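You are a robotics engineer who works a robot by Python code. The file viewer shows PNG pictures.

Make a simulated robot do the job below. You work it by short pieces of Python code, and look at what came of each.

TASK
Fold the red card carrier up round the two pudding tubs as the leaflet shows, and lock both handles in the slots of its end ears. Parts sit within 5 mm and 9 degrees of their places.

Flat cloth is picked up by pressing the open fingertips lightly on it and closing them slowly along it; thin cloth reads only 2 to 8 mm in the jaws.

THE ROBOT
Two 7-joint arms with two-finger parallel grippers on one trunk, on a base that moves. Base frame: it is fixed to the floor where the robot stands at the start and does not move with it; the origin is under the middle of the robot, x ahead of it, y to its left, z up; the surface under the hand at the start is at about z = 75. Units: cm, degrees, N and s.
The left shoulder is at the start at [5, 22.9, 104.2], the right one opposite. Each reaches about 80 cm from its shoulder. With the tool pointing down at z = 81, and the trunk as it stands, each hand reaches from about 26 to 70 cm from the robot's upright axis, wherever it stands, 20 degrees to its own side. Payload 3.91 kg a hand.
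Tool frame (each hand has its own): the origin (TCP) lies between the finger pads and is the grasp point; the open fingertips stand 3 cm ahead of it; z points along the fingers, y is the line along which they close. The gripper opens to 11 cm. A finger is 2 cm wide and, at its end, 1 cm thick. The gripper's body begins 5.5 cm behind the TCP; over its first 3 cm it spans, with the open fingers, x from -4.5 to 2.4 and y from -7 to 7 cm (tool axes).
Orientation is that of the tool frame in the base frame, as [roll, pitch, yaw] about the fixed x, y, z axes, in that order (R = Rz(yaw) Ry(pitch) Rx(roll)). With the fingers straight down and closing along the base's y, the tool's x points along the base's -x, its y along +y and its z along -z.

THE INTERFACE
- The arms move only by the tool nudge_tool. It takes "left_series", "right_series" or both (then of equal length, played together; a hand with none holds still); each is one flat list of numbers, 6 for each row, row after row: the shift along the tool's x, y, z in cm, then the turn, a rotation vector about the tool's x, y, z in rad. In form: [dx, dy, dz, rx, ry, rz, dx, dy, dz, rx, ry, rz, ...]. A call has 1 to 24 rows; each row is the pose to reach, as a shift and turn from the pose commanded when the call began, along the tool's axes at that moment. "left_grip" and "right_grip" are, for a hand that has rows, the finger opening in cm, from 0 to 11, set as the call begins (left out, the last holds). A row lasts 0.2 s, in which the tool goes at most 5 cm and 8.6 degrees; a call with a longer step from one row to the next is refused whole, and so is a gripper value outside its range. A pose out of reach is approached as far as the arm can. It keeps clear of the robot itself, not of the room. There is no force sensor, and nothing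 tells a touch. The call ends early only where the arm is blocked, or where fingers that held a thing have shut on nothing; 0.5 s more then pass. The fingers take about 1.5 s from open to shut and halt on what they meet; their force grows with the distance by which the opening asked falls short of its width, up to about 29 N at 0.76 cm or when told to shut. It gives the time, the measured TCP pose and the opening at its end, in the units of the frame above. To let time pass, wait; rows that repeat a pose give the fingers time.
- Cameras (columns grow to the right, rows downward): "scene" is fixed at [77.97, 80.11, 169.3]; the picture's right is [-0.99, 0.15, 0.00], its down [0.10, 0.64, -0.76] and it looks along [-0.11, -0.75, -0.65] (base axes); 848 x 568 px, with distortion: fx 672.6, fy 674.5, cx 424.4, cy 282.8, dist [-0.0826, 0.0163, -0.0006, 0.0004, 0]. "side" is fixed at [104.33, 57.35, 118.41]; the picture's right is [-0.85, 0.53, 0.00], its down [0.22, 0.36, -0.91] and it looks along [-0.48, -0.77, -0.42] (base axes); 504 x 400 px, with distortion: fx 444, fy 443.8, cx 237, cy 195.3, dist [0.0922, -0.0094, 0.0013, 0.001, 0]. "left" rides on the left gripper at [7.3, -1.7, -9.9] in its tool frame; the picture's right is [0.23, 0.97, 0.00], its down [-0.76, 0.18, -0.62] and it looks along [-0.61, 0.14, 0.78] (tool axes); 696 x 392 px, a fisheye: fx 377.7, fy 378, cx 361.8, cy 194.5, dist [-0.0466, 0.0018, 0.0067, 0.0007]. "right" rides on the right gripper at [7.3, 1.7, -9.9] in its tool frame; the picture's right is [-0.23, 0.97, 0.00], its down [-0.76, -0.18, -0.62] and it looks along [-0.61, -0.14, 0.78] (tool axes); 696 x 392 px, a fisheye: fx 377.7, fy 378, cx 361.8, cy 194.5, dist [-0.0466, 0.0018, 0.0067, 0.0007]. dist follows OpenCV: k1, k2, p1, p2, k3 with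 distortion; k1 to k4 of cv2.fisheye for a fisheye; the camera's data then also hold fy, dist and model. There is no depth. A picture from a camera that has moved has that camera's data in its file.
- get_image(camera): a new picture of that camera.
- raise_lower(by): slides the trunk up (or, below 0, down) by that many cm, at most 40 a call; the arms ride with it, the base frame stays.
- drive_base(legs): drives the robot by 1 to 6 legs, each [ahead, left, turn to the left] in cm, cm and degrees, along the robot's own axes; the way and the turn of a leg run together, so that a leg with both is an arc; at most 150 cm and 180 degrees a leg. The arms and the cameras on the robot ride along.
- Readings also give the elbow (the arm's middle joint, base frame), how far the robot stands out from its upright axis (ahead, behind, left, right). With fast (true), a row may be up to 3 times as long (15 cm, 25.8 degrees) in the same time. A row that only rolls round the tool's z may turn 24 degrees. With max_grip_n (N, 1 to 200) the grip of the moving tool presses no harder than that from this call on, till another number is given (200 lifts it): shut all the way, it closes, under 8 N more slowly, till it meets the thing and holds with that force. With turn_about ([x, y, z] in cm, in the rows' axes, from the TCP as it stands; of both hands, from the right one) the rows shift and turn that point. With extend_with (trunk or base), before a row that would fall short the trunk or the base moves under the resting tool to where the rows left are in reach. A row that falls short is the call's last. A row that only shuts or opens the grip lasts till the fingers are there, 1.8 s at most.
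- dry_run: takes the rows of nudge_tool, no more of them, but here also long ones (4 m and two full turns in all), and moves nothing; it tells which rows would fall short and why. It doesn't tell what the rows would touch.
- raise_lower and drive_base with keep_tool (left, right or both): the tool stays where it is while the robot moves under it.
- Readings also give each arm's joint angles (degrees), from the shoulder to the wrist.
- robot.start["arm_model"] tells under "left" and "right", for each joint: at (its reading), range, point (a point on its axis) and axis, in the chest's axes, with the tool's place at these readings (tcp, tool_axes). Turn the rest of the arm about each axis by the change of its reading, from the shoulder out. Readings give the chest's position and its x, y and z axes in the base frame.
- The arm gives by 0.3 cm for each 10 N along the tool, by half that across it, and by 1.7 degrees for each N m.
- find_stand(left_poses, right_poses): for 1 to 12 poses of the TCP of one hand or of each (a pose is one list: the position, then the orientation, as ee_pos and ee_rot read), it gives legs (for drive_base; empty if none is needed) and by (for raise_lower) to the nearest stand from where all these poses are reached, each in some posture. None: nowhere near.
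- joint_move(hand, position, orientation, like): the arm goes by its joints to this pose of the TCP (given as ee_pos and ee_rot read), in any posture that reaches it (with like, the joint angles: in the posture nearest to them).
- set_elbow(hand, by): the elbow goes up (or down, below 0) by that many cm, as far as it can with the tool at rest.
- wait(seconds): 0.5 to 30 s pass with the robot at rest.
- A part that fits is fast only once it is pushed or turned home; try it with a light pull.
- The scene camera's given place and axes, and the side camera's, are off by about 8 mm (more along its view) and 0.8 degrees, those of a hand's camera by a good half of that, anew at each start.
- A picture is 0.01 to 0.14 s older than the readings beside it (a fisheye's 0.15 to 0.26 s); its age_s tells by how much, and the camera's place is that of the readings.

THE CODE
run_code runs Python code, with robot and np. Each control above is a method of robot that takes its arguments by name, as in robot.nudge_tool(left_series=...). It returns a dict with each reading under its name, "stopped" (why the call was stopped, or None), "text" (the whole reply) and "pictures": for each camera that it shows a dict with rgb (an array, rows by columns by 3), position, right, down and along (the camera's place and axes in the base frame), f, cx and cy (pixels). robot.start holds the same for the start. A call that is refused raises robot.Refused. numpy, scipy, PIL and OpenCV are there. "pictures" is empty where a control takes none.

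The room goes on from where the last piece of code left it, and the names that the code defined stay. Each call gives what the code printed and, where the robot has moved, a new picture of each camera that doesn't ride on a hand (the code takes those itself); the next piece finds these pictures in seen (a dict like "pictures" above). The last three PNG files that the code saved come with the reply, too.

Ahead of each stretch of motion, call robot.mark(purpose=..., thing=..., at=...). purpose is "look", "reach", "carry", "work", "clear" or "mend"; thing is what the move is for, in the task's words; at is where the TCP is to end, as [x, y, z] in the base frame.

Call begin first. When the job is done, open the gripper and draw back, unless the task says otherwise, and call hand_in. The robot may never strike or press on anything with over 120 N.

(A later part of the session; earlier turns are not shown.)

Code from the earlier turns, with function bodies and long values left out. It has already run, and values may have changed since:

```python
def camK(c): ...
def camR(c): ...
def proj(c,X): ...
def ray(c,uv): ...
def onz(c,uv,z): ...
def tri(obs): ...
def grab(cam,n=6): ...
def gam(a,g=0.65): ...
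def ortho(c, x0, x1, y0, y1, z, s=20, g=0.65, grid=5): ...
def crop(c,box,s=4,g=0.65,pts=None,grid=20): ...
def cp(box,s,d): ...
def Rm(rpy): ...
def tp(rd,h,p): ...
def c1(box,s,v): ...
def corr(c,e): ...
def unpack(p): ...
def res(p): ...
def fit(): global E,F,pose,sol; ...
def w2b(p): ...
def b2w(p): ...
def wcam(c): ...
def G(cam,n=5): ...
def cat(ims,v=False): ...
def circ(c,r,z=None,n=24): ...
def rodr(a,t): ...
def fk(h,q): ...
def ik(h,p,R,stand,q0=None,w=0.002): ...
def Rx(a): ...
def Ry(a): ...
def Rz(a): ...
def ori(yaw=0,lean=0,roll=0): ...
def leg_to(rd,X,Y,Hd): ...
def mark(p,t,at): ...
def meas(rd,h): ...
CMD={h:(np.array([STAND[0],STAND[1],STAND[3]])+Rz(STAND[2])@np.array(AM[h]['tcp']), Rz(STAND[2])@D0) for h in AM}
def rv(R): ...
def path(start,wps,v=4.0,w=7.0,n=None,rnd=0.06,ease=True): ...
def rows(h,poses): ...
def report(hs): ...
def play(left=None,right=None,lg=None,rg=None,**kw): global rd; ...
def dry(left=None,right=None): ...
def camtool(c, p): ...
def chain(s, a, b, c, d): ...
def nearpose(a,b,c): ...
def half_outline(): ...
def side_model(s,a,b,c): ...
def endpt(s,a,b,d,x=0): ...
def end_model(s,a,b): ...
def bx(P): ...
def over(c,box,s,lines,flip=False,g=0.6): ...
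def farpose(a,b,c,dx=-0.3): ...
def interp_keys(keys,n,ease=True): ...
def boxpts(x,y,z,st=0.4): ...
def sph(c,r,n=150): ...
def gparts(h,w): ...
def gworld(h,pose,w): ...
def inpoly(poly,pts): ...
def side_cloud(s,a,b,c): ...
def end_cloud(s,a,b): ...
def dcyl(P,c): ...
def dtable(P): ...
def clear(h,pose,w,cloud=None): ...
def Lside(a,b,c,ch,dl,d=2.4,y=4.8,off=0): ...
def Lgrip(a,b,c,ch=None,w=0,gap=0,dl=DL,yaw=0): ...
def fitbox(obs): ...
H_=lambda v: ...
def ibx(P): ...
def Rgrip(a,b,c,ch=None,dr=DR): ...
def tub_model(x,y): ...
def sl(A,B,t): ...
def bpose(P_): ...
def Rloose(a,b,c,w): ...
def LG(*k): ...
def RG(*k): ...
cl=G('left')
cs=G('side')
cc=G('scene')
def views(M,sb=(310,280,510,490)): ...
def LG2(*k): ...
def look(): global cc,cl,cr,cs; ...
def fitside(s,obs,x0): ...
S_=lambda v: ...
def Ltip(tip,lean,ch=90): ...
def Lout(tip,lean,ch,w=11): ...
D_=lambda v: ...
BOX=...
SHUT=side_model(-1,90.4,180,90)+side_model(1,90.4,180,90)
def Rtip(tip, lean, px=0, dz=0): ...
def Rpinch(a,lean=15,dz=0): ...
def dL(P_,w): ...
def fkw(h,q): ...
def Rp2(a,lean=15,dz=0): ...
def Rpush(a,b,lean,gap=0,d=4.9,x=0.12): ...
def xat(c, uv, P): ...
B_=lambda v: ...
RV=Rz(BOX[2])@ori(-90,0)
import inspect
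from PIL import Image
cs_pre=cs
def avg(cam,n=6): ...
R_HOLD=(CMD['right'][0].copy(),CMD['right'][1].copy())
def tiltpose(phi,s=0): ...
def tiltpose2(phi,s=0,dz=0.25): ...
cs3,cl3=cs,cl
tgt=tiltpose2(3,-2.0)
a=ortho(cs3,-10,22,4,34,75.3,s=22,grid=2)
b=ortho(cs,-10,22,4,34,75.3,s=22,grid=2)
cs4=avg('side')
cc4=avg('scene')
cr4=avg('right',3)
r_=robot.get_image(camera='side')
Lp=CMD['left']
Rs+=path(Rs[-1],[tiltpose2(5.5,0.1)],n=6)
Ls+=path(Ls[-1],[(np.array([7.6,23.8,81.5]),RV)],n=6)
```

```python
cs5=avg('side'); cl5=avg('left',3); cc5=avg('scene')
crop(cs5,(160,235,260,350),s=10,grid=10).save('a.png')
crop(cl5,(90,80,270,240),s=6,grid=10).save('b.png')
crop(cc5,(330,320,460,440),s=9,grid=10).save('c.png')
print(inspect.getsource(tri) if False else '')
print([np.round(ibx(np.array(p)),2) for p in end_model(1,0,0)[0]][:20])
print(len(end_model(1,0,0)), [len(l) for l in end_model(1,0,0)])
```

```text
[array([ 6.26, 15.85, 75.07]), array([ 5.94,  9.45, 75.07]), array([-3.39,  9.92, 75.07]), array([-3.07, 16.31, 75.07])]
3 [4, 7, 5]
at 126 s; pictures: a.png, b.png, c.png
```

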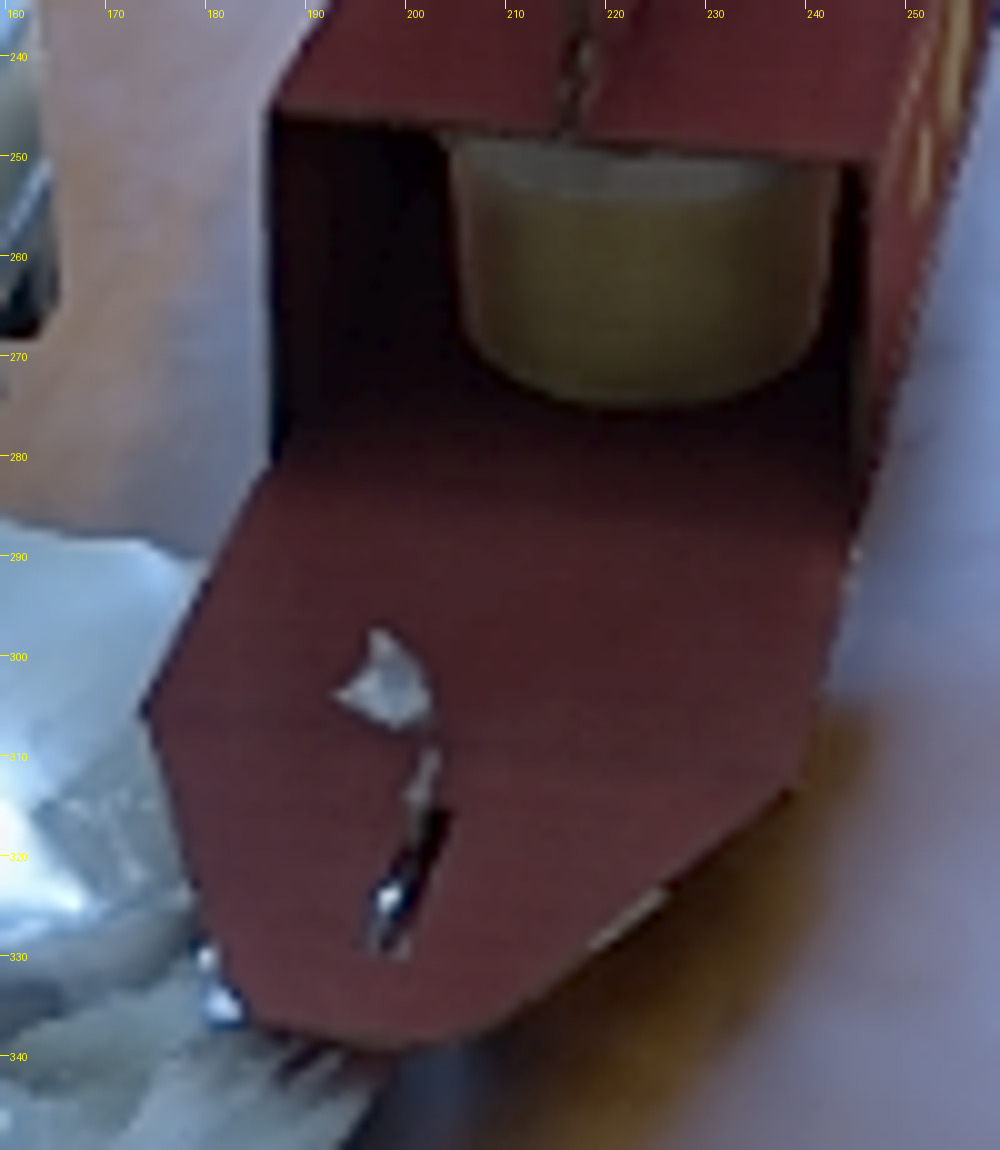

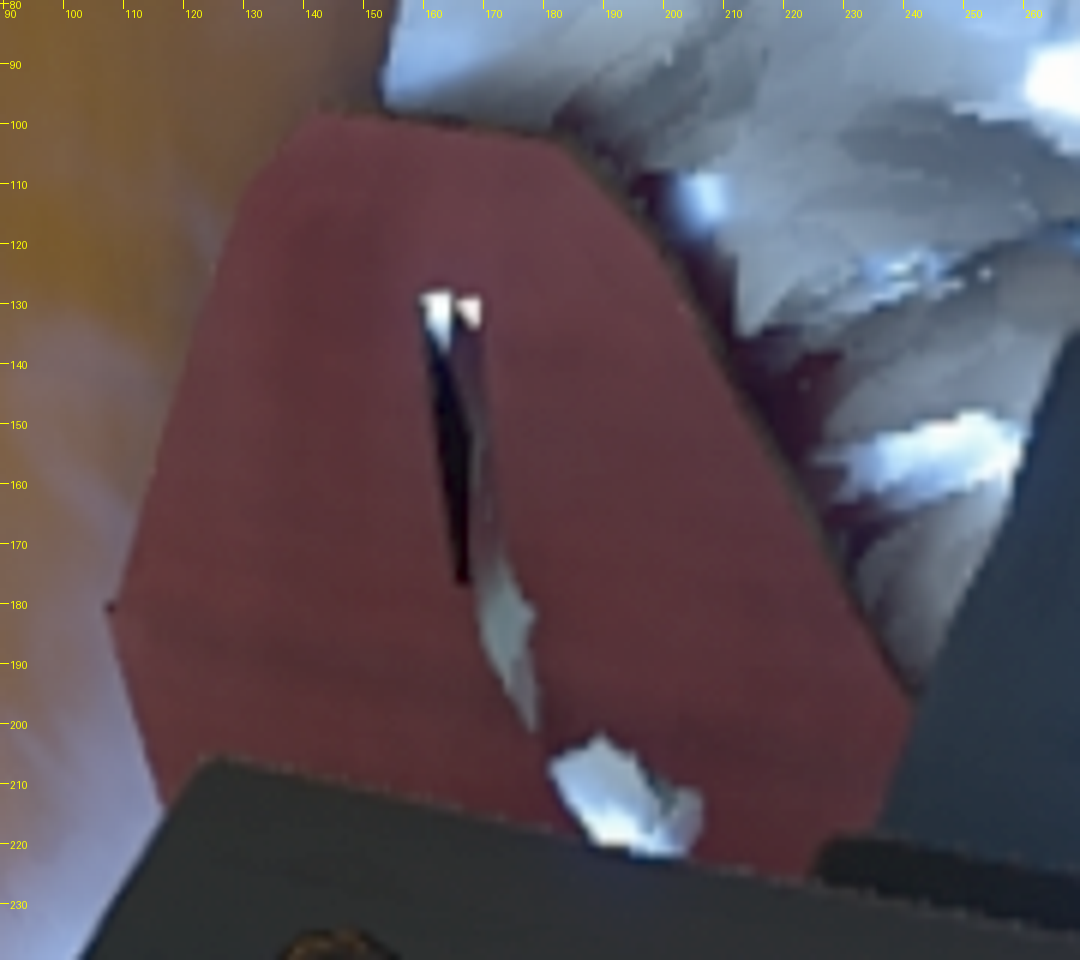

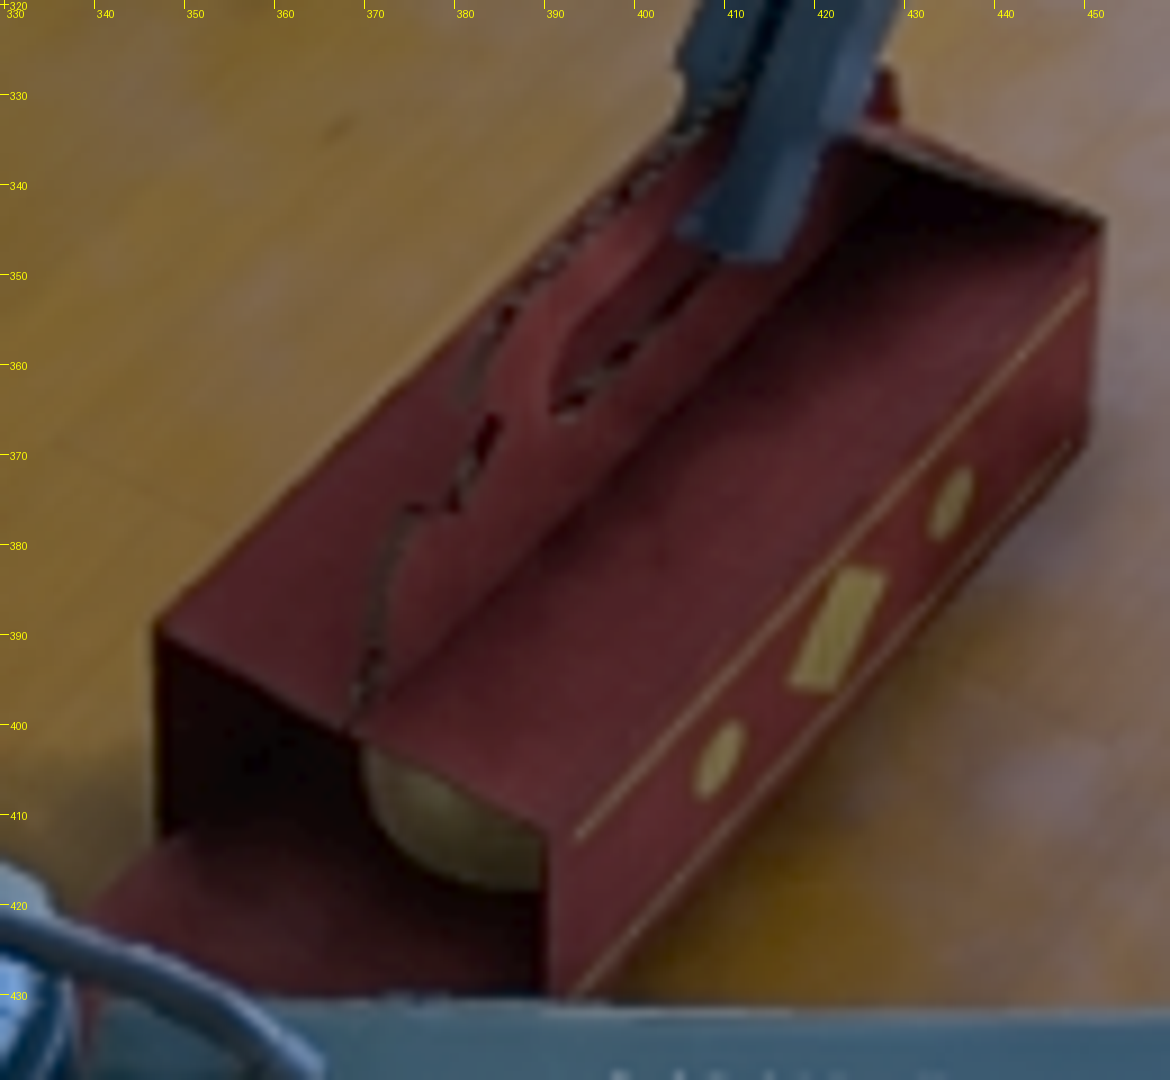

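```python
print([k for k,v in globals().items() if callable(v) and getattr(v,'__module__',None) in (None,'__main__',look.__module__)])
for l in end_model(1,0,0): print(np.round(l,2).tolist())
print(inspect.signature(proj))
```

```text
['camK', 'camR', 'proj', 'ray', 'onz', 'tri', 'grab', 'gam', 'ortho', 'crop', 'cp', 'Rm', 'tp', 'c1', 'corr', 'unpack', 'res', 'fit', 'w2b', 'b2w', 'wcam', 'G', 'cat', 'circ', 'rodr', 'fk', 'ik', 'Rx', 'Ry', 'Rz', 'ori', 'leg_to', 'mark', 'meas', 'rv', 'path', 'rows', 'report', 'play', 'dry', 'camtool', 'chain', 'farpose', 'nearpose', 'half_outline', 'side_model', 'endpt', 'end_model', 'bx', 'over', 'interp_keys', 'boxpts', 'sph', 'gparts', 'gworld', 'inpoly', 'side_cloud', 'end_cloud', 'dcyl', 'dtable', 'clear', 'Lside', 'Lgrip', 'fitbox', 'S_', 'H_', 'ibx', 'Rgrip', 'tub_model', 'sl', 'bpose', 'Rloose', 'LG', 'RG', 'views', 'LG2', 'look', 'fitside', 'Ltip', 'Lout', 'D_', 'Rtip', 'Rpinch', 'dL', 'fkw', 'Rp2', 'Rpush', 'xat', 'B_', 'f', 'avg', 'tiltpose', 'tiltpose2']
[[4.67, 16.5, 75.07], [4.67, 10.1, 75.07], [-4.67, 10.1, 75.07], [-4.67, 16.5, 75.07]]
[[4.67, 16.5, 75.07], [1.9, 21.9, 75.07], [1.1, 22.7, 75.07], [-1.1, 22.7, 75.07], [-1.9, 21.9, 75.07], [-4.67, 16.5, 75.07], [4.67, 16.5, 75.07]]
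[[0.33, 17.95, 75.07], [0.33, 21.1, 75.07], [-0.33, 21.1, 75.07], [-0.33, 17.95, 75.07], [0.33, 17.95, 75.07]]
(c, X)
at 126 s; pictures: none, as the robot has not moved
```

```python
from scipy.optimize import least_squares
def T6(v,P):
    P=np.array(P,float)-[0,0,75]
    return Rz(v[3])@Rx(v[4])@Ry(v[5])@P+[v[0],v[1],75+v[2]]
def fit8(obs,v0=None,fix=None):
    v0=np.array(v0 if v0 is not None else [BOX[0],BOX[1],0.5,BOX[2],3,0,0,0],float)
    def rs(v):
        out=[]
        for c,uv,P in obs:
            if len(P)==2: P=np.array(endpt(1,v[6],v[7],P[1],P[0]))+[0,0,.08]
            out+=list(np.ravel(proj(c,T6(v,P)))-np.array(uv))
        if fix:
            for k,val in fix.items(): out.append(50*(v[k]-val))
        return np.array(out)
    s=least_squares(rs,v0); print(np.round(s.x,2)); print(np.round(s.fun,1)); return s.x
S=lambda u,v:(cs5,c1((160,235,260,350),10,(u,v)))
L=lambda u,v:(cl5,c1((90,80,270,240),6,(u,v)))
C=lambda u,v:(cc5,c1((330,320,460,440),9,(u,v)))
obs=[(*S(270,112),(4.72,10.1,81.28)),(*S(870,160),(-4.72,10.1,81.28)),(*S(270,470),(4.67,10.1,75.15)),(*S(142,710),(4.67,0)),(*S(795,790),(-4.67,0)),(*S(248,1020),(1.1,6.2)),(*S(410,1043),(-1.1,6.2)),
(*L(108,608),(-4.67,0)),(*L(918,700),(4.67,0)),(*L(315,115),(-1.1,6.2)),(*L(555,135),(1.1,6.2)),(*L(418,293),(-.29,4.6)),(*L(480,298),(.29,4.6)),
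(*C(157,625),(4.72,10.1,81.28)),(*C(548,830),(-4.72,10.1,81.28)),(*C(1102,225),(-4.72,-10.2,81.4)),(*C(1088,447),(-4.72,-10.2,75.05)),(*C(160,842),(4.67,10.1,75.15))]
V=fit8(obs)
for nm,P in [('hinge',(0,10.1,75.1)),('-Y edge',(0,-10.2,75)),('crease',endpt(1,V[6],V[7],0)),('tip',endpt(1,V[6],V[7],6.2))]:
    w_=T6(V,P); print(nm,np.round(w_,2),np.round(ibx(w_),2))
```

```text
[-0.96  0.08  0.47  2.27  4.92  3.49 -6.02  3.59]
[-2.4  0.6 -0.4 -1.5  1.   0.8  1.4  4.5  1.2  1.   2.6  1.2  3.3  0.2 -0.7 -1.9  7.6  6.2 -1.4 -0.  -0.6  1.  -0.8 -1.6 -0.9 -1.1 -1.9  0.  -0.6 -1.   1.7 -0.4  2.6
  0.7  0.5  1.5]
hinge [-1.35 10.13 76.44] [-0.07  9.78 76.44]
-Y edge [ -0.55 -10.07  74.6 ] [ -0.28 -10.43  74.6 ]
crease [-1.64 16.52 76.29] [-0.04 16.18 76.29]
tip [-1.86 22.65 77.21] [ 0.04 22.32 77.21]
at 126 s; pictures: none, as the robot has not moved
```

```python
obs2=[o for i,o in enumerate(obs) if i!=8]
V=fit8(obs2)
for nm,P in [('hinge',(0,10.1,75.1)),('-Y edge',(0,-10.2,75)),('crease',endpt(1,V[6],V[7],0)),('tip',endpt(1,V[6],V[7],6.2))]:
    w_=T6(V,P); print(nm,np.round(w_,2),np.round(ibx(w_),2))
for nm,o in [('crease near',[S(795,790),L(108,608)]),('tip near',[S(410,1043),L(315,115)]),('tip far',[S(248,1020),L(555,135)]),('top far',[S(270,112),C(157,625)]),('top near',[S(870,160),C(548,830)]),('tri',[S(385,690),L(600,815)])]:
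    print(nm,tri(o))
def mod6(v):
    return [np.array([ibx(T6(v,p)) for p in l]) for l in list(SHUT)+list(end_model(1,v[6],v[7]))+list(end_model(-1,90,141))]
M=mod6(V)
cat([over(cs5,(150,170,280,350),6,M),over(cc5,(320,310,470,450),6,M)]).save('a.png')
over(cl5,(60,60,360,280),4,M).save('b.png')
over(cs_pre,(150,170,280,370),6,list(SHUT)+list(end_model(1,0,0))).save('c.png')
```

```text
[-0.66  0.16  0.54  2.7   4.57  0.22 -1.43  0.8 ]
[-2.  -0.5  0.4  0.3 -0.7 -0.5 -0.5  0.4 -0.3 -0.2  1.2  0.3  2.   0.1  0.1  0.2  0.1 -0.8  0.3  1.4 -0.1 -0.6 -0.2  0.3 -1.9 -0.3 -0.2  0.7  1.5  0.3  0.8  0.6 -0.9
  0.3]
hinge [-1.13 10.21 76.45] [ 0.15  9.85 76.45]
-Y edge [ -0.18 -10.    74.73] [  0.1  -10.38  74.73]
crease [-1.43 16.59 76.77] [ 0.17 16.24 76.77]
tip [-1.73 22.76 77.35] [ 0.19 22.41 77.35]
crease near (array([-6.13, 16.33, 76.81]), [0.007193593252372439, 0.007193593252394266])
tip near (array([-2.66, 22.86, 77.64]), [0.07506564440709969, 0.07506564440709565])
tip far (array([-0.55, 23.  , 77.64]), [0.006800217865443758, 0.00680021786544047])
top far (array([ 3.42,  9.7 , 82.38]), [0.01355718684826341, 0.013557186848275506])
top near (array([-5.71,  9.34, 82.58]), [0.0005093744184775582, 0.0005093744184706831])
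tri (array([-0.2 , 16.01, 77.34]), [0.10651874731409249, 0.10651874731409802])
at 126 s; pictures: a.png, b.png, c.png
```

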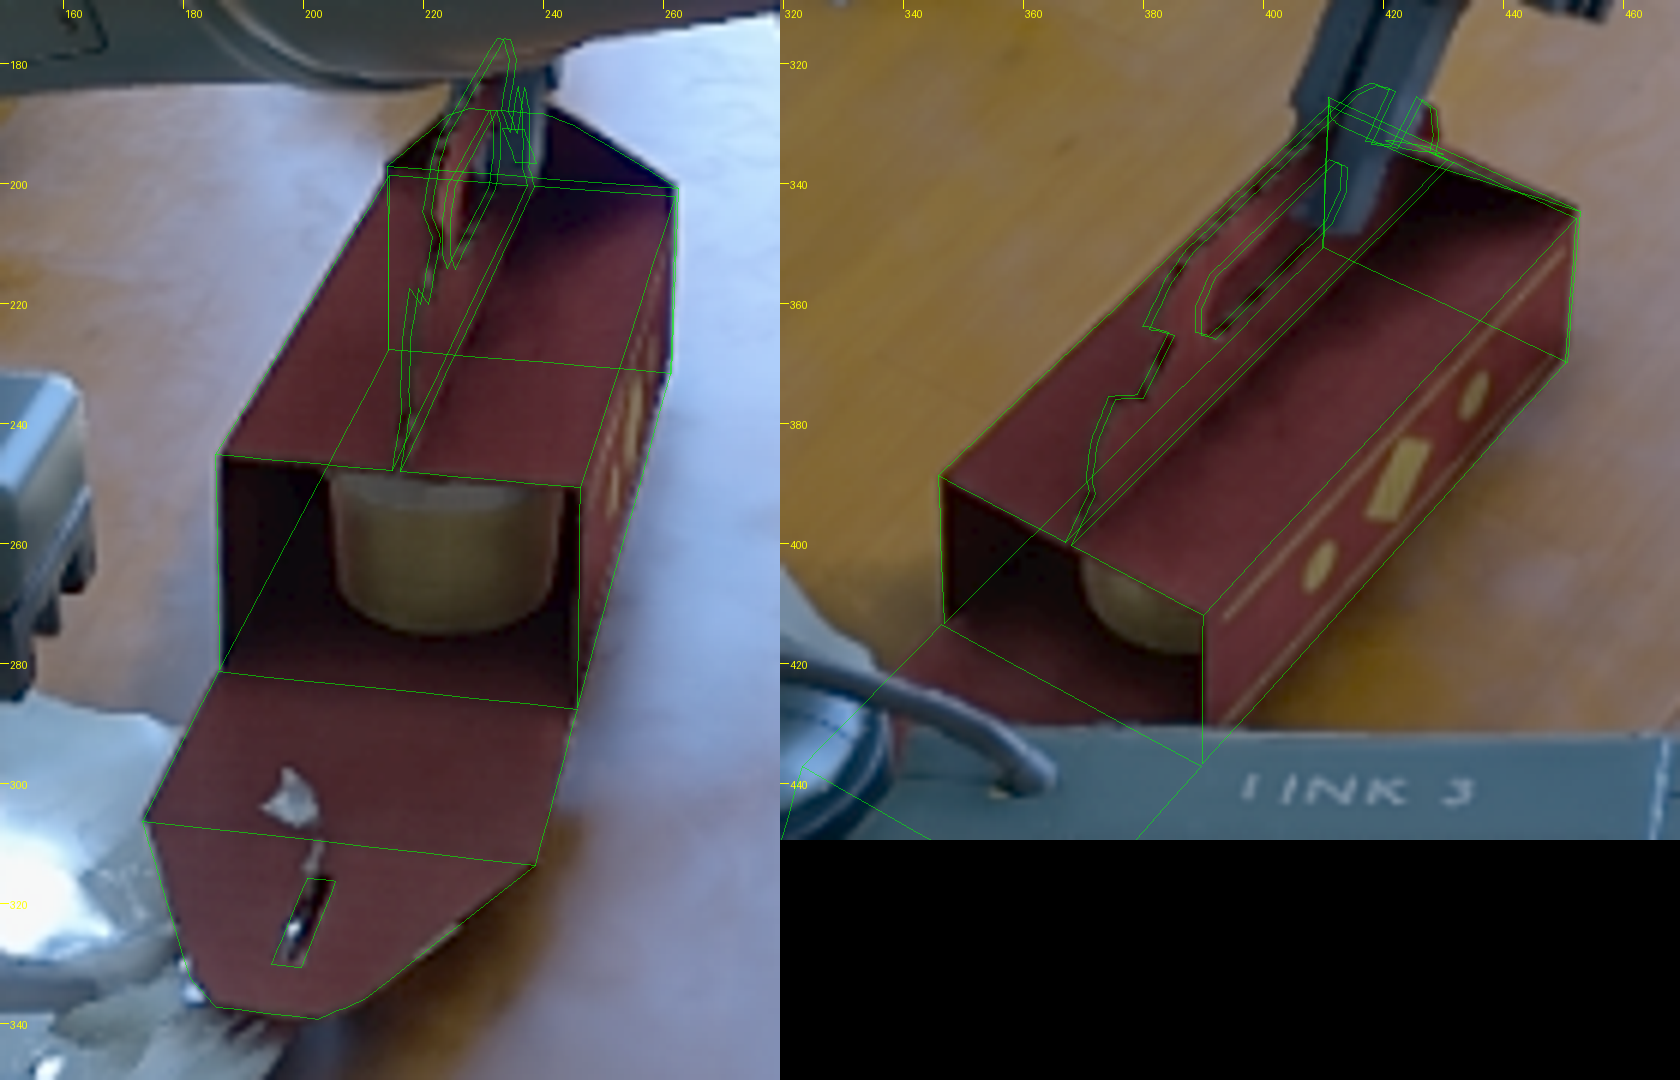

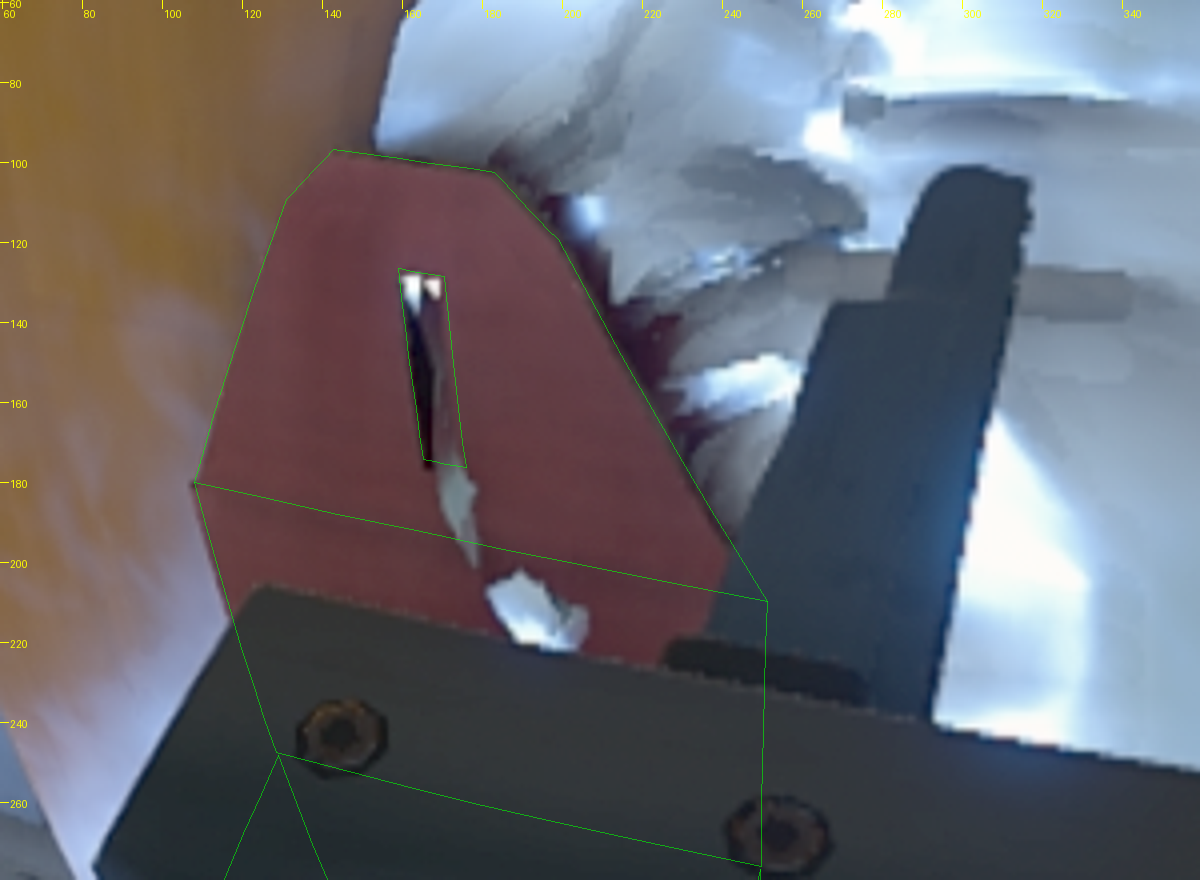

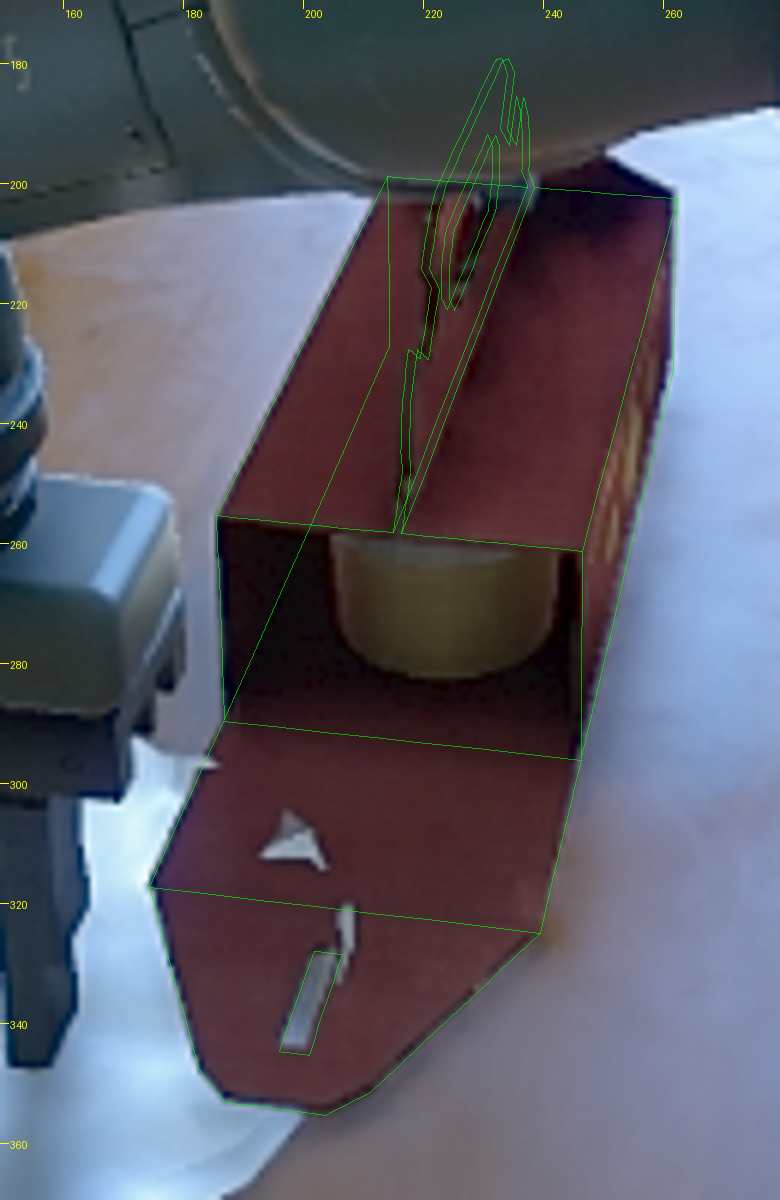

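```python
BOX[0],BOX[1],BOX[2]=-0.70,0.35,2.75
def LR(lean,rho): return Rz(BOX[2])@ori(-90,lean)@Rz(-rho)
def Lnear(N,lean,rho,w):   # near finger's upper-inner tip corner at box point N
    R=LR(lean,rho); return (np.array(bx(N))-R@np.array([-1,-w/2,3]),R)
def Lpin(P,lean,rho,w):    # far finger's lower-outer tip corner at box point P
    R=LR(lean,rho); return (np.array(bx(P))-R@np.array([1,w/2+1,3]),R)
def corners(pose,w):
    p,R=pose
    f=lambda v:np.round(ibx(p+R@np.array(v,float))-np.array([0,10.1,75]),2).tolist()
    return dict(Nin=f((-1,-w/2,3)),Nout=f((-1,-w/2-1,3)),Nlow=f((1,-w/2-1,3)),Fup=f((-1,w/2,3)),Fin=f((1,w/2,3)),P=f((1,w/2+1,3)),cam=f((7.3,-1.7,-9.9)))
W1=6.4
K0=Lnear((-1.3,10.1+13.6,77.0),44,-12,W1)
K1=Lnear((-1.3,10.1+5.6,77.0),44,-8,W1)
K2=Lpin((4.0,10.1+8.2,75.0),45,30,W1)
K3=Lpin((4.0,10.1+8.2,75.0),42,40,8.8)
for K,w in ((K0,W1),(K1,W1),(K2,W1),(K3,8.8)):
    print(np.round(K[0],1),corners(K,w)); print('   ',clear('left',K,w))
P0=path(CMD['left'],[(K0[0]+[1.5,1.5,2.5],K0[1]),K0])
print(len(P0)); 
for K in P0: print(corners(K,W1)['Nlow'],corners(K,W1)['Nin'],corners(K,W1)['P'],corners(K,W1)['cam'])
dry(left=P0+[K1,K2,K3])
```

```text
[ 0.1 26.4 78.9] {'Nin': [-1.3, 13.6, 2.0], 'Nout': [-2.28, 13.75, 1.86], 'Nlow': [-1.86, 15.16, 0.5], 'Fup': [4.96, 12.64, 2.92], 'Fin': [5.38, 14.05, 1.57], 'P': [6.35, 13.9, 1.71], 'cam': [1.89, 28.18, 5.86]}
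    table f 0.5 body 5.3 cam 3.6 wr 9.2 | bowls 16.3 tubs 15.0
[ 0.4 18.6 78.8] {'Nin': [-1.3, 5.6, 2.0], 'Nout': [-2.29, 5.7, 1.9], 'Nlow': [-2.01, 7.12, 0.53], 'Fup': [5.04, 4.96, 2.62], 'Fin': [5.32, 6.38, 1.24], 'P': [6.31, 6.28, 1.34], 'cam': [1.34, 20.32, 5.71]}
    table f 0.5 body 5.4 cam 3.5 wr 9.1 | bowls 14.2 tubs 7.6
[-0.7 18.7 79.2] {'Nin': [-1.41, 4.36, 3.84], 'Nout': [-2.27, 4.01, 4.19], 'Nlow': [-3.27, 5.23, 2.97], 'Fup': [4.13, 6.62, 1.58], 'Fin': [3.13, 7.85, 0.35], 'P': [4.0, 8.2, 0.0], 'cam': [-4.26, 19.09, 7.35]}
    table f 0.0 body 4.2 cam 5.3 wr 9.3 | bowls 15.3 tubs 6.3
[-1.  17.5 80.1] {'Nin': [-2.22, 2.38, 5.24], 'Nout': [-2.99, 1.9, 5.67], 'Nlow': [-4.27, 3.04, 4.65], 'Fup': [4.52, 6.58, 1.46], 'Fin': [3.23, 7.72, 0.43], 'P': [4.0, 8.2, 0.0], 'cam': [-5.49, 17.03, 9.41]}
    table f 0.0 body 4.9 cam 7.5 wr 10.6 | bowls 16.0 tubs 4.6
9
[4.78, 14.15, 3.41] [5.75, 12.14, 3.54] [13.18, 14.03, 3.47] [7.29, 21.2, 15.92]
[3.99, 14.57, 3.27] [4.9, 12.56, 3.63] [12.38, 14.21, 3.45] [6.59, 22.89, 14.94]
[3.2, 14.96, 3.15] [4.04, 12.98, 3.75] [11.57, 14.4, 3.49] [5.92, 24.46, 13.86]
[2.4, 15.35, 3.07] [3.17, 13.43, 3.9] [10.74, 14.58, 3.58] [5.29, 25.91, 12.69]
[1.59, 15.73, 3.01] [2.3, 13.89, 4.06] [9.9, 14.78, 3.71] [4.7, 27.21, 11.43]
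[0.77, 16.1, 2.98] [1.42, 14.37, 4.24] [9.05, 15.0, 3.9] [4.14, 28.35, 10.11]
[-0.13, 16.32, 2.77] [0.46, 14.71, 4.21] [8.11, 15.11, 3.9] [3.51, 29.15, 8.64]
[-1.25, 15.67, 1.42] [-0.69, 14.11, 2.92] [6.96, 14.42, 2.63] [2.49, 28.68, 6.83]
[-1.86, 15.16, 0.5] [-1.3, 13.6, 2.0] [6.35, 13.9, 1.71] [1.89, 28.18, 5.86]
every row is in reach
at 126 s; pictures: scene, side
```

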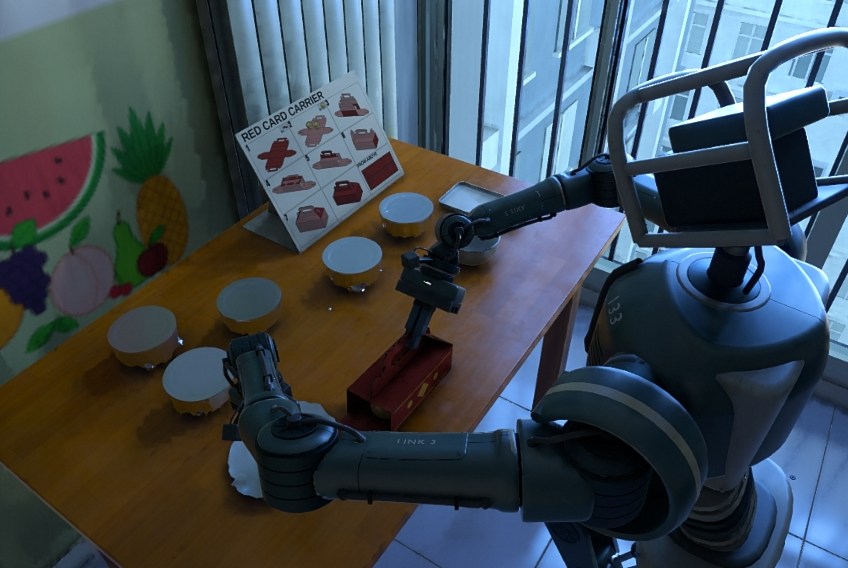

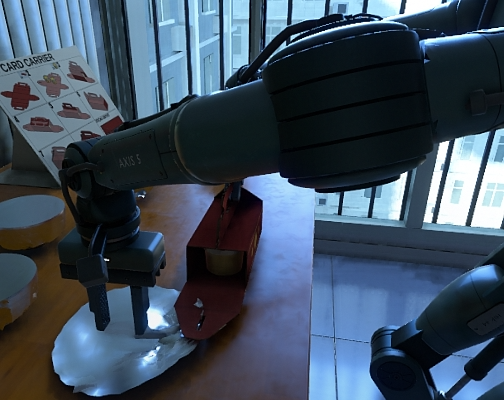

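```python
Ls=path(CMD['left'],[(K0[0]+[0.5,1.2,3.0],K0[1]),K0],n=11)
Rs=[CMD['right']]*6+path(CMD['right'],[tiltpose2(7.3,0.2)],n=5)
mark('reach','left end flap of the carrier',K0[0])
play(left=Ls,right=Rs,lg=W1)
look()
crop(cs,(30,170,290,400),s=5).save('a.png')
crop(cl,(0,0,696,392),s=2,grid=50).rotate(180).save('b.png')
```

```text
left at [ 0.08 26.42 78.95] err [-0.01 -0.    0.01] [-0.02 -0.11 -0.32] w 6.36 q [  64.   57.  -91.   74.  132.  -56. -106.]
right at [-0.33 -4.83 87.54] err [ 0.13 -0.01 -0.14] [-0.4  -0.08 -0.16] w 0.36 q [ 74.  36. -90.  89. -67.  49. -56.]
t 128.6 chest [-48.68  -0.88 114.17] stopped None
at 129 s; pictures: scene, side, a.png, b.png
```

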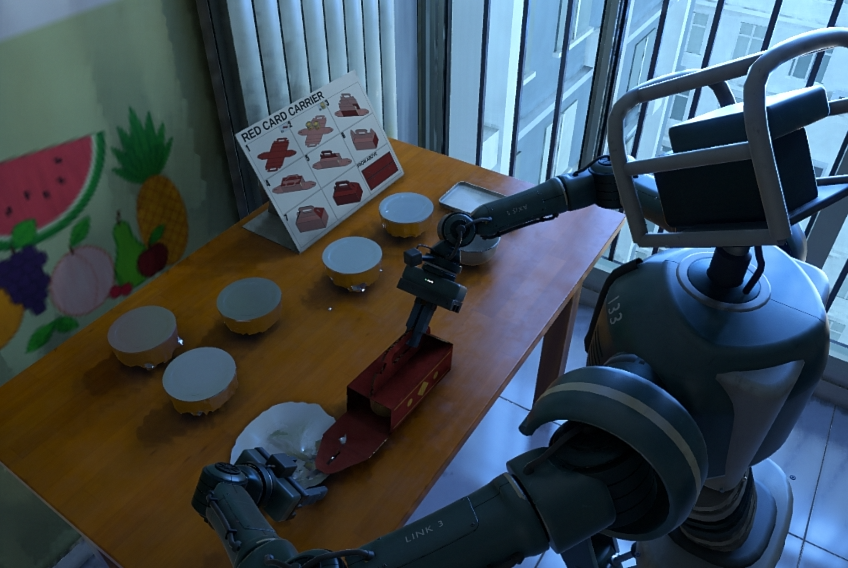

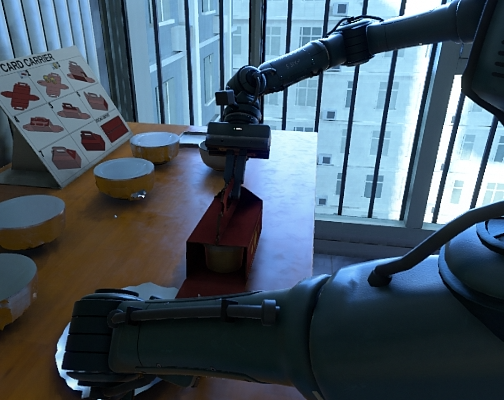

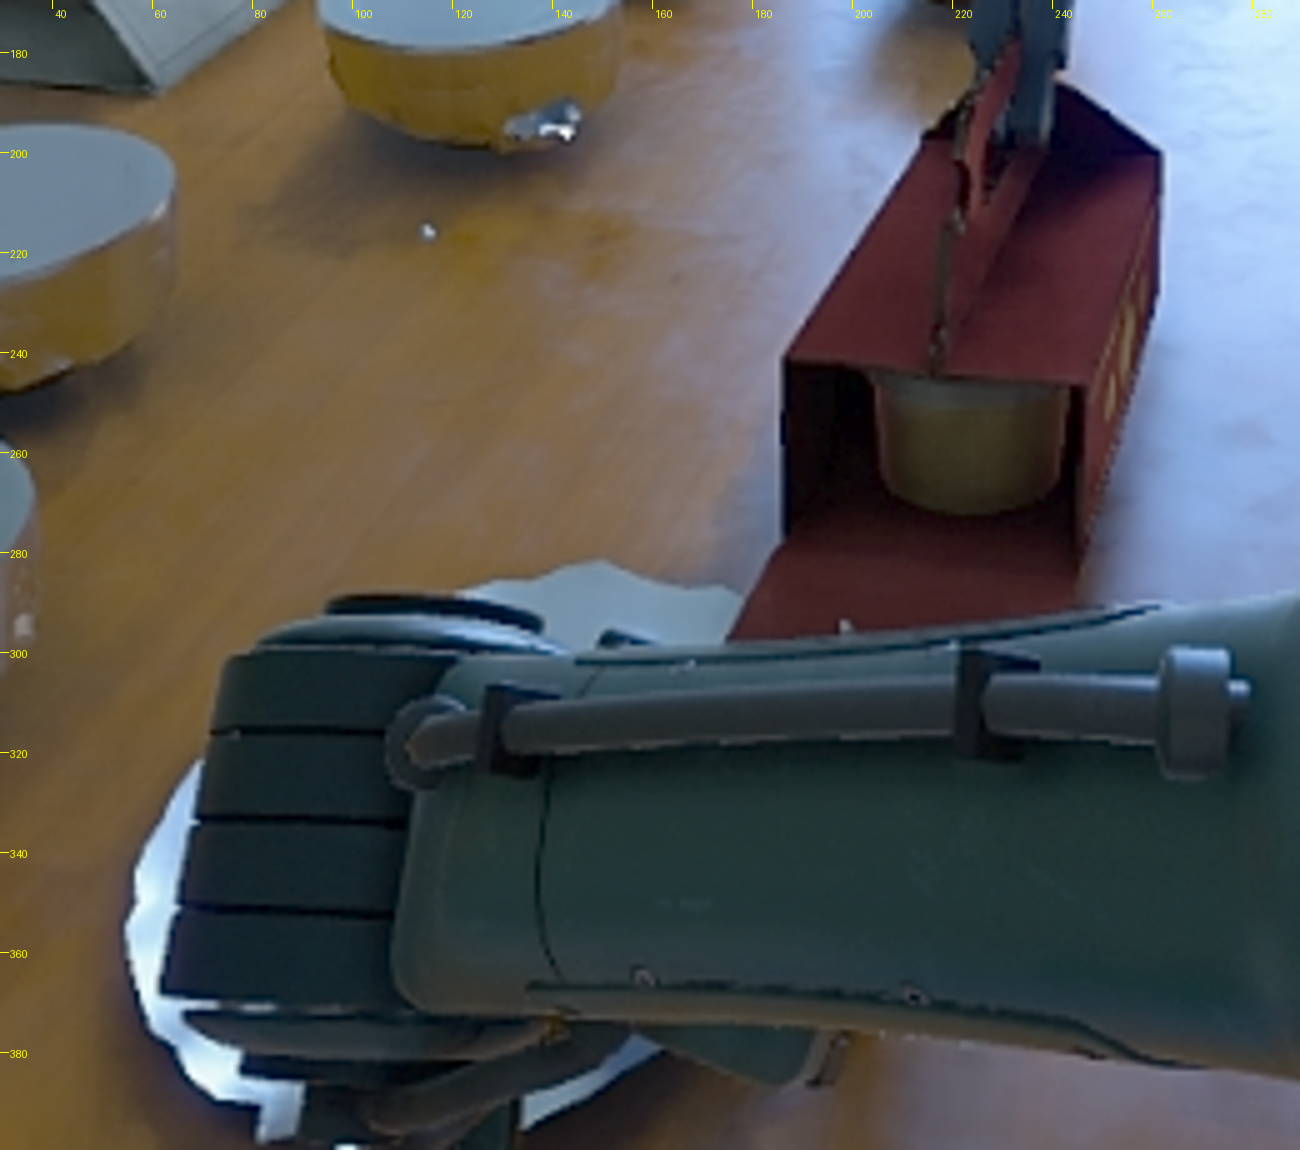

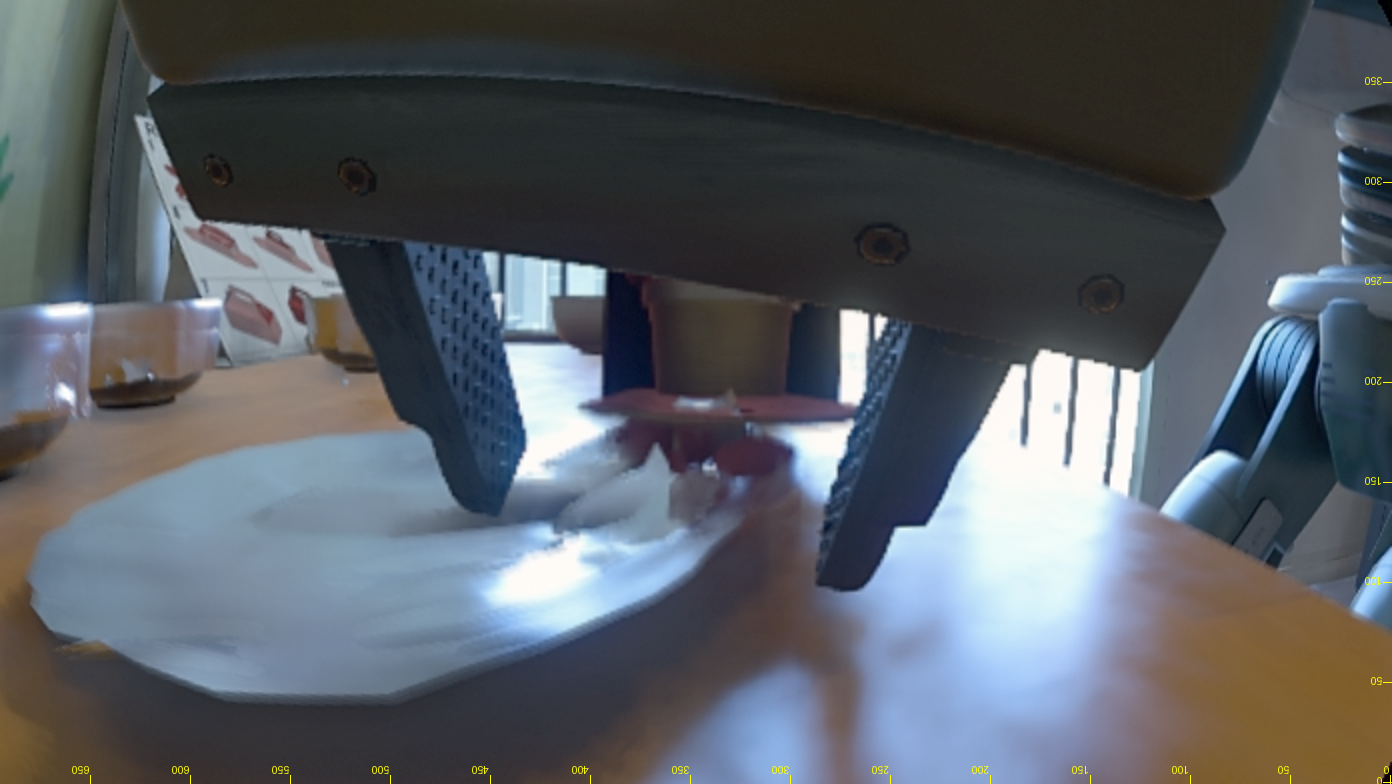

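```python
cl6=avg('left',4); cc6=avg('scene')
crop(cl6,(250,110,450,230),s=7,grid=200).rotate(180).save('a.png')
crop(cc6,(220,370,410,530),s=7,grid=20).save('b.png')
```

```text
at 129 s; pictures: a.png, b.png
```

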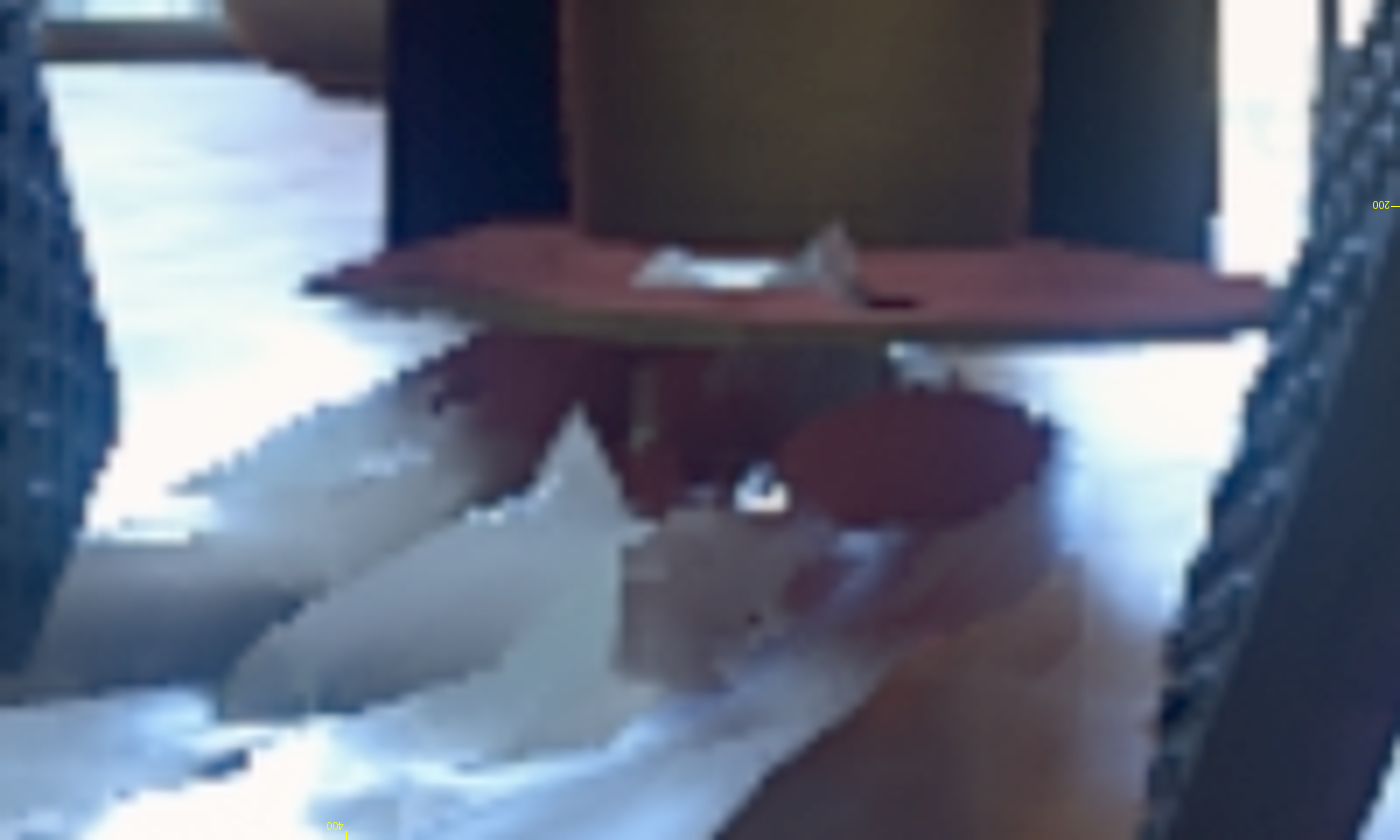

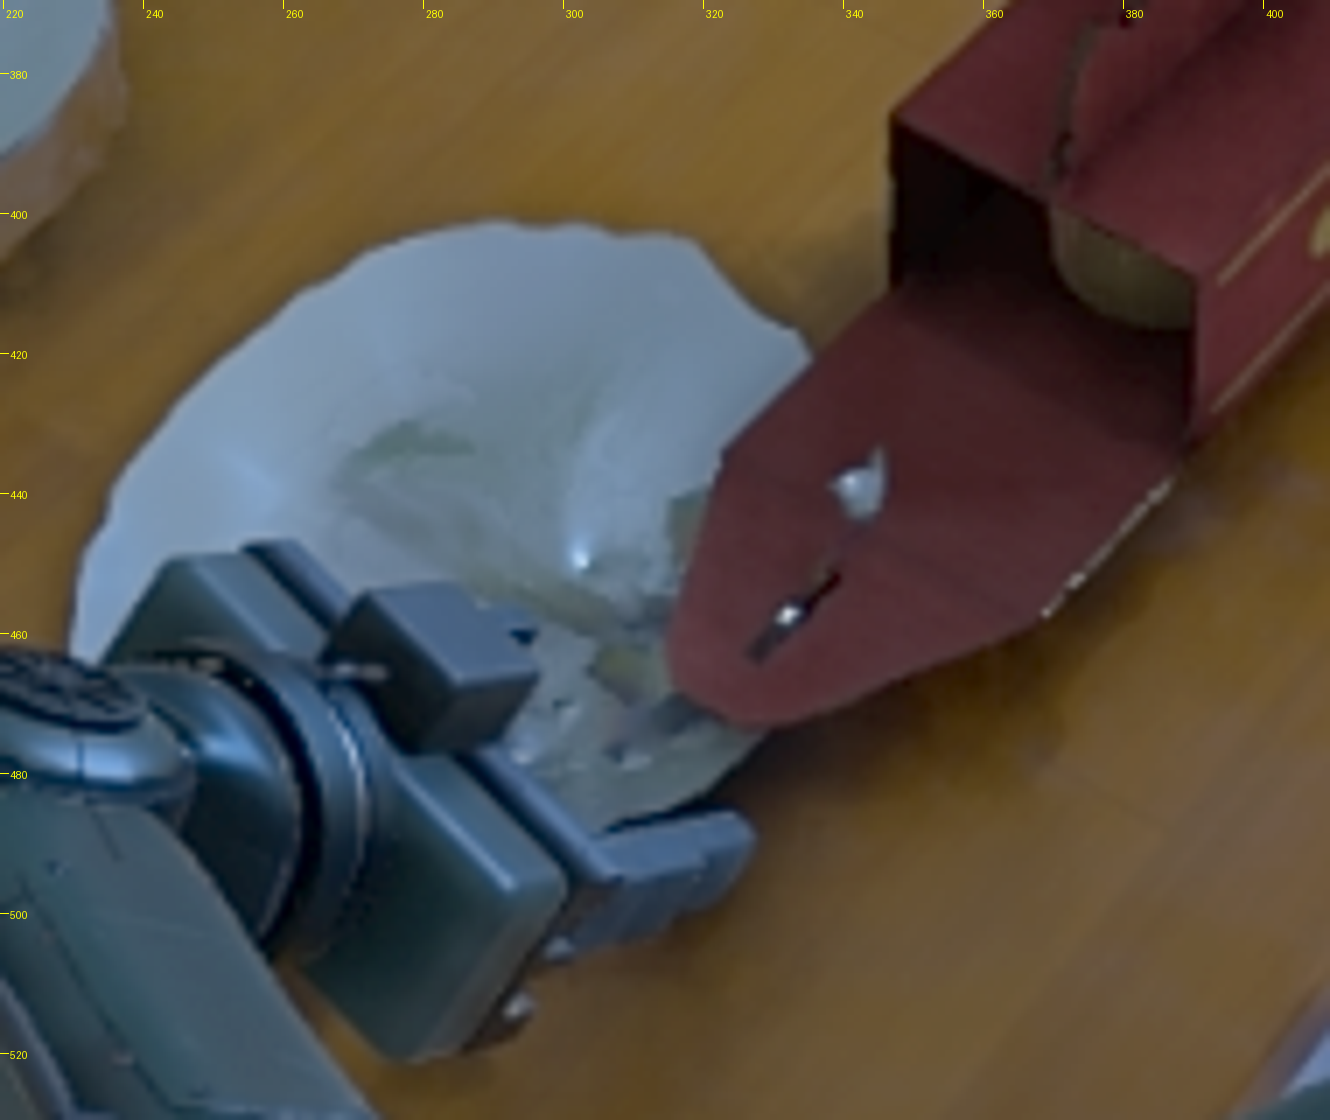

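```python
K1=Lnear((-1.55,10.1+5.6,77.1),44,-6,W1)
K2=Lpin((3.9,10.1+8.2,75.25),45,29,W1)
La=path(CMD['left'],[K1,K2],n=15)
for K in La: print(corners(K,W1)['Nin'],corners(K,W1)['P'],corners(K,W1)['Fup'])
R_FLAT=(R_HOLD[0]+[0.05,0,0.03],R_HOLD[1])
i0=int(np.argmin([np.linalg.norm(K[0]-K1[0])+abs(corners(K,W1)['Nin'][1]-5.6) for K in La]))
print(i0)
```

```text
[-1.34, 12.45, 2.01] [6.31, 12.83, 1.64] [4.94, 11.56, 2.87]
[-1.41, 10.36, 2.04] [6.22, 10.9, 1.53] [4.91, 9.6, 2.78]
[-1.47, 8.31, 2.07] [6.13, 9.0, 1.41] [4.87, 7.67, 2.69]
[-1.53, 6.59, 2.13] [6.03, 7.46, 1.29] [4.83, 6.1, 2.6]
[-1.59, 5.67, 2.27] [5.91, 6.8, 1.17] [4.8, 5.41, 2.52]
[-1.64, 5.38, 2.46] [5.75, 6.82, 1.05] [4.76, 5.38, 2.45]
[-1.68, 5.24, 2.67] [5.58, 7.0, 0.94] [4.71, 5.52, 2.38]
[-1.7, 5.11, 2.87] [5.39, 7.18, 0.83] [4.65, 5.67, 2.3]
[-1.72, 4.98, 3.07] [5.18, 7.36, 0.72] [4.57, 5.83, 2.23]
[-1.72, 4.86, 3.27] [4.96, 7.54, 0.62] [4.49, 5.98, 2.15]
[-1.7, 4.75, 3.46] [4.73, 7.71, 0.52] [4.39, 6.14, 2.07]
[-1.68, 4.64, 3.64] [4.48, 7.87, 0.43] [4.28, 6.29, 2.0]
[-1.65, 4.54, 3.82] [4.22, 8.03, 0.34] [4.15, 6.45, 1.92]
[-1.62, 4.46, 3.96] [4.0, 8.15, 0.28] [4.04, 6.57, 1.86]
[-1.6, 4.43, 4.02] [3.9, 8.2, 0.25] [3.99, 6.62, 1.83]
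4
at 129 s; pictures: none, as the robot has not moved
```

```python
La=path(CMD['left'],[K1,K2],v=1.5,w=5,n=17)
i0=[i for i,K in enumerate(La) if corners(K,W1)['Nin'][1]<6.0][0]
Rs=[CMD['right']]*(i0+1)+path(CMD['right'],[tiltpose2(3.5,0.1,0.2),R_FLAT],n=len(La)-i0-1)
print(i0,[corners(K,W1)['Nin'][1] for K in La])
mark('work','raise the left end wall of the carrier',K2[0])
play(left=La,right=Rs)
look()
crop(cc,(220,330,440,520),s=6,grid=20).save('a.png')
crop(cl,(0,0,696,392),s=2,grid=50).rotate(180).save('b.png')
crop(cs,(60,170,290,400),s=5).save('c.png')
```

```text
7 [12.94, 11.74, 10.54, 9.34, 8.15, 7.0, 6.08, 5.56, 5.33, 5.18, 5.04, 4.91, 4.78, 4.66, 4.55, 4.46, 4.43]
left at [-0.93 18.67 79.67] err [-0.06 -0.06  0.24] [ 0.04 -0.35 -0.15] w 6.36 q [ 69.  54. -98.  84. 131. -46. -56.]
right at [-0.28 -3.69 87.01] err [ 0.19 -0.21  0.27] [ 0.91 -0.11  0.09] w 0.36 q [ 77.  32. -94.  88. -72.  50. -50.]
t 132.7 chest [-48.59  -0.96 114.21] stopped None
at 133 s; pictures: scene, side, a.png, b.png, c.png
```

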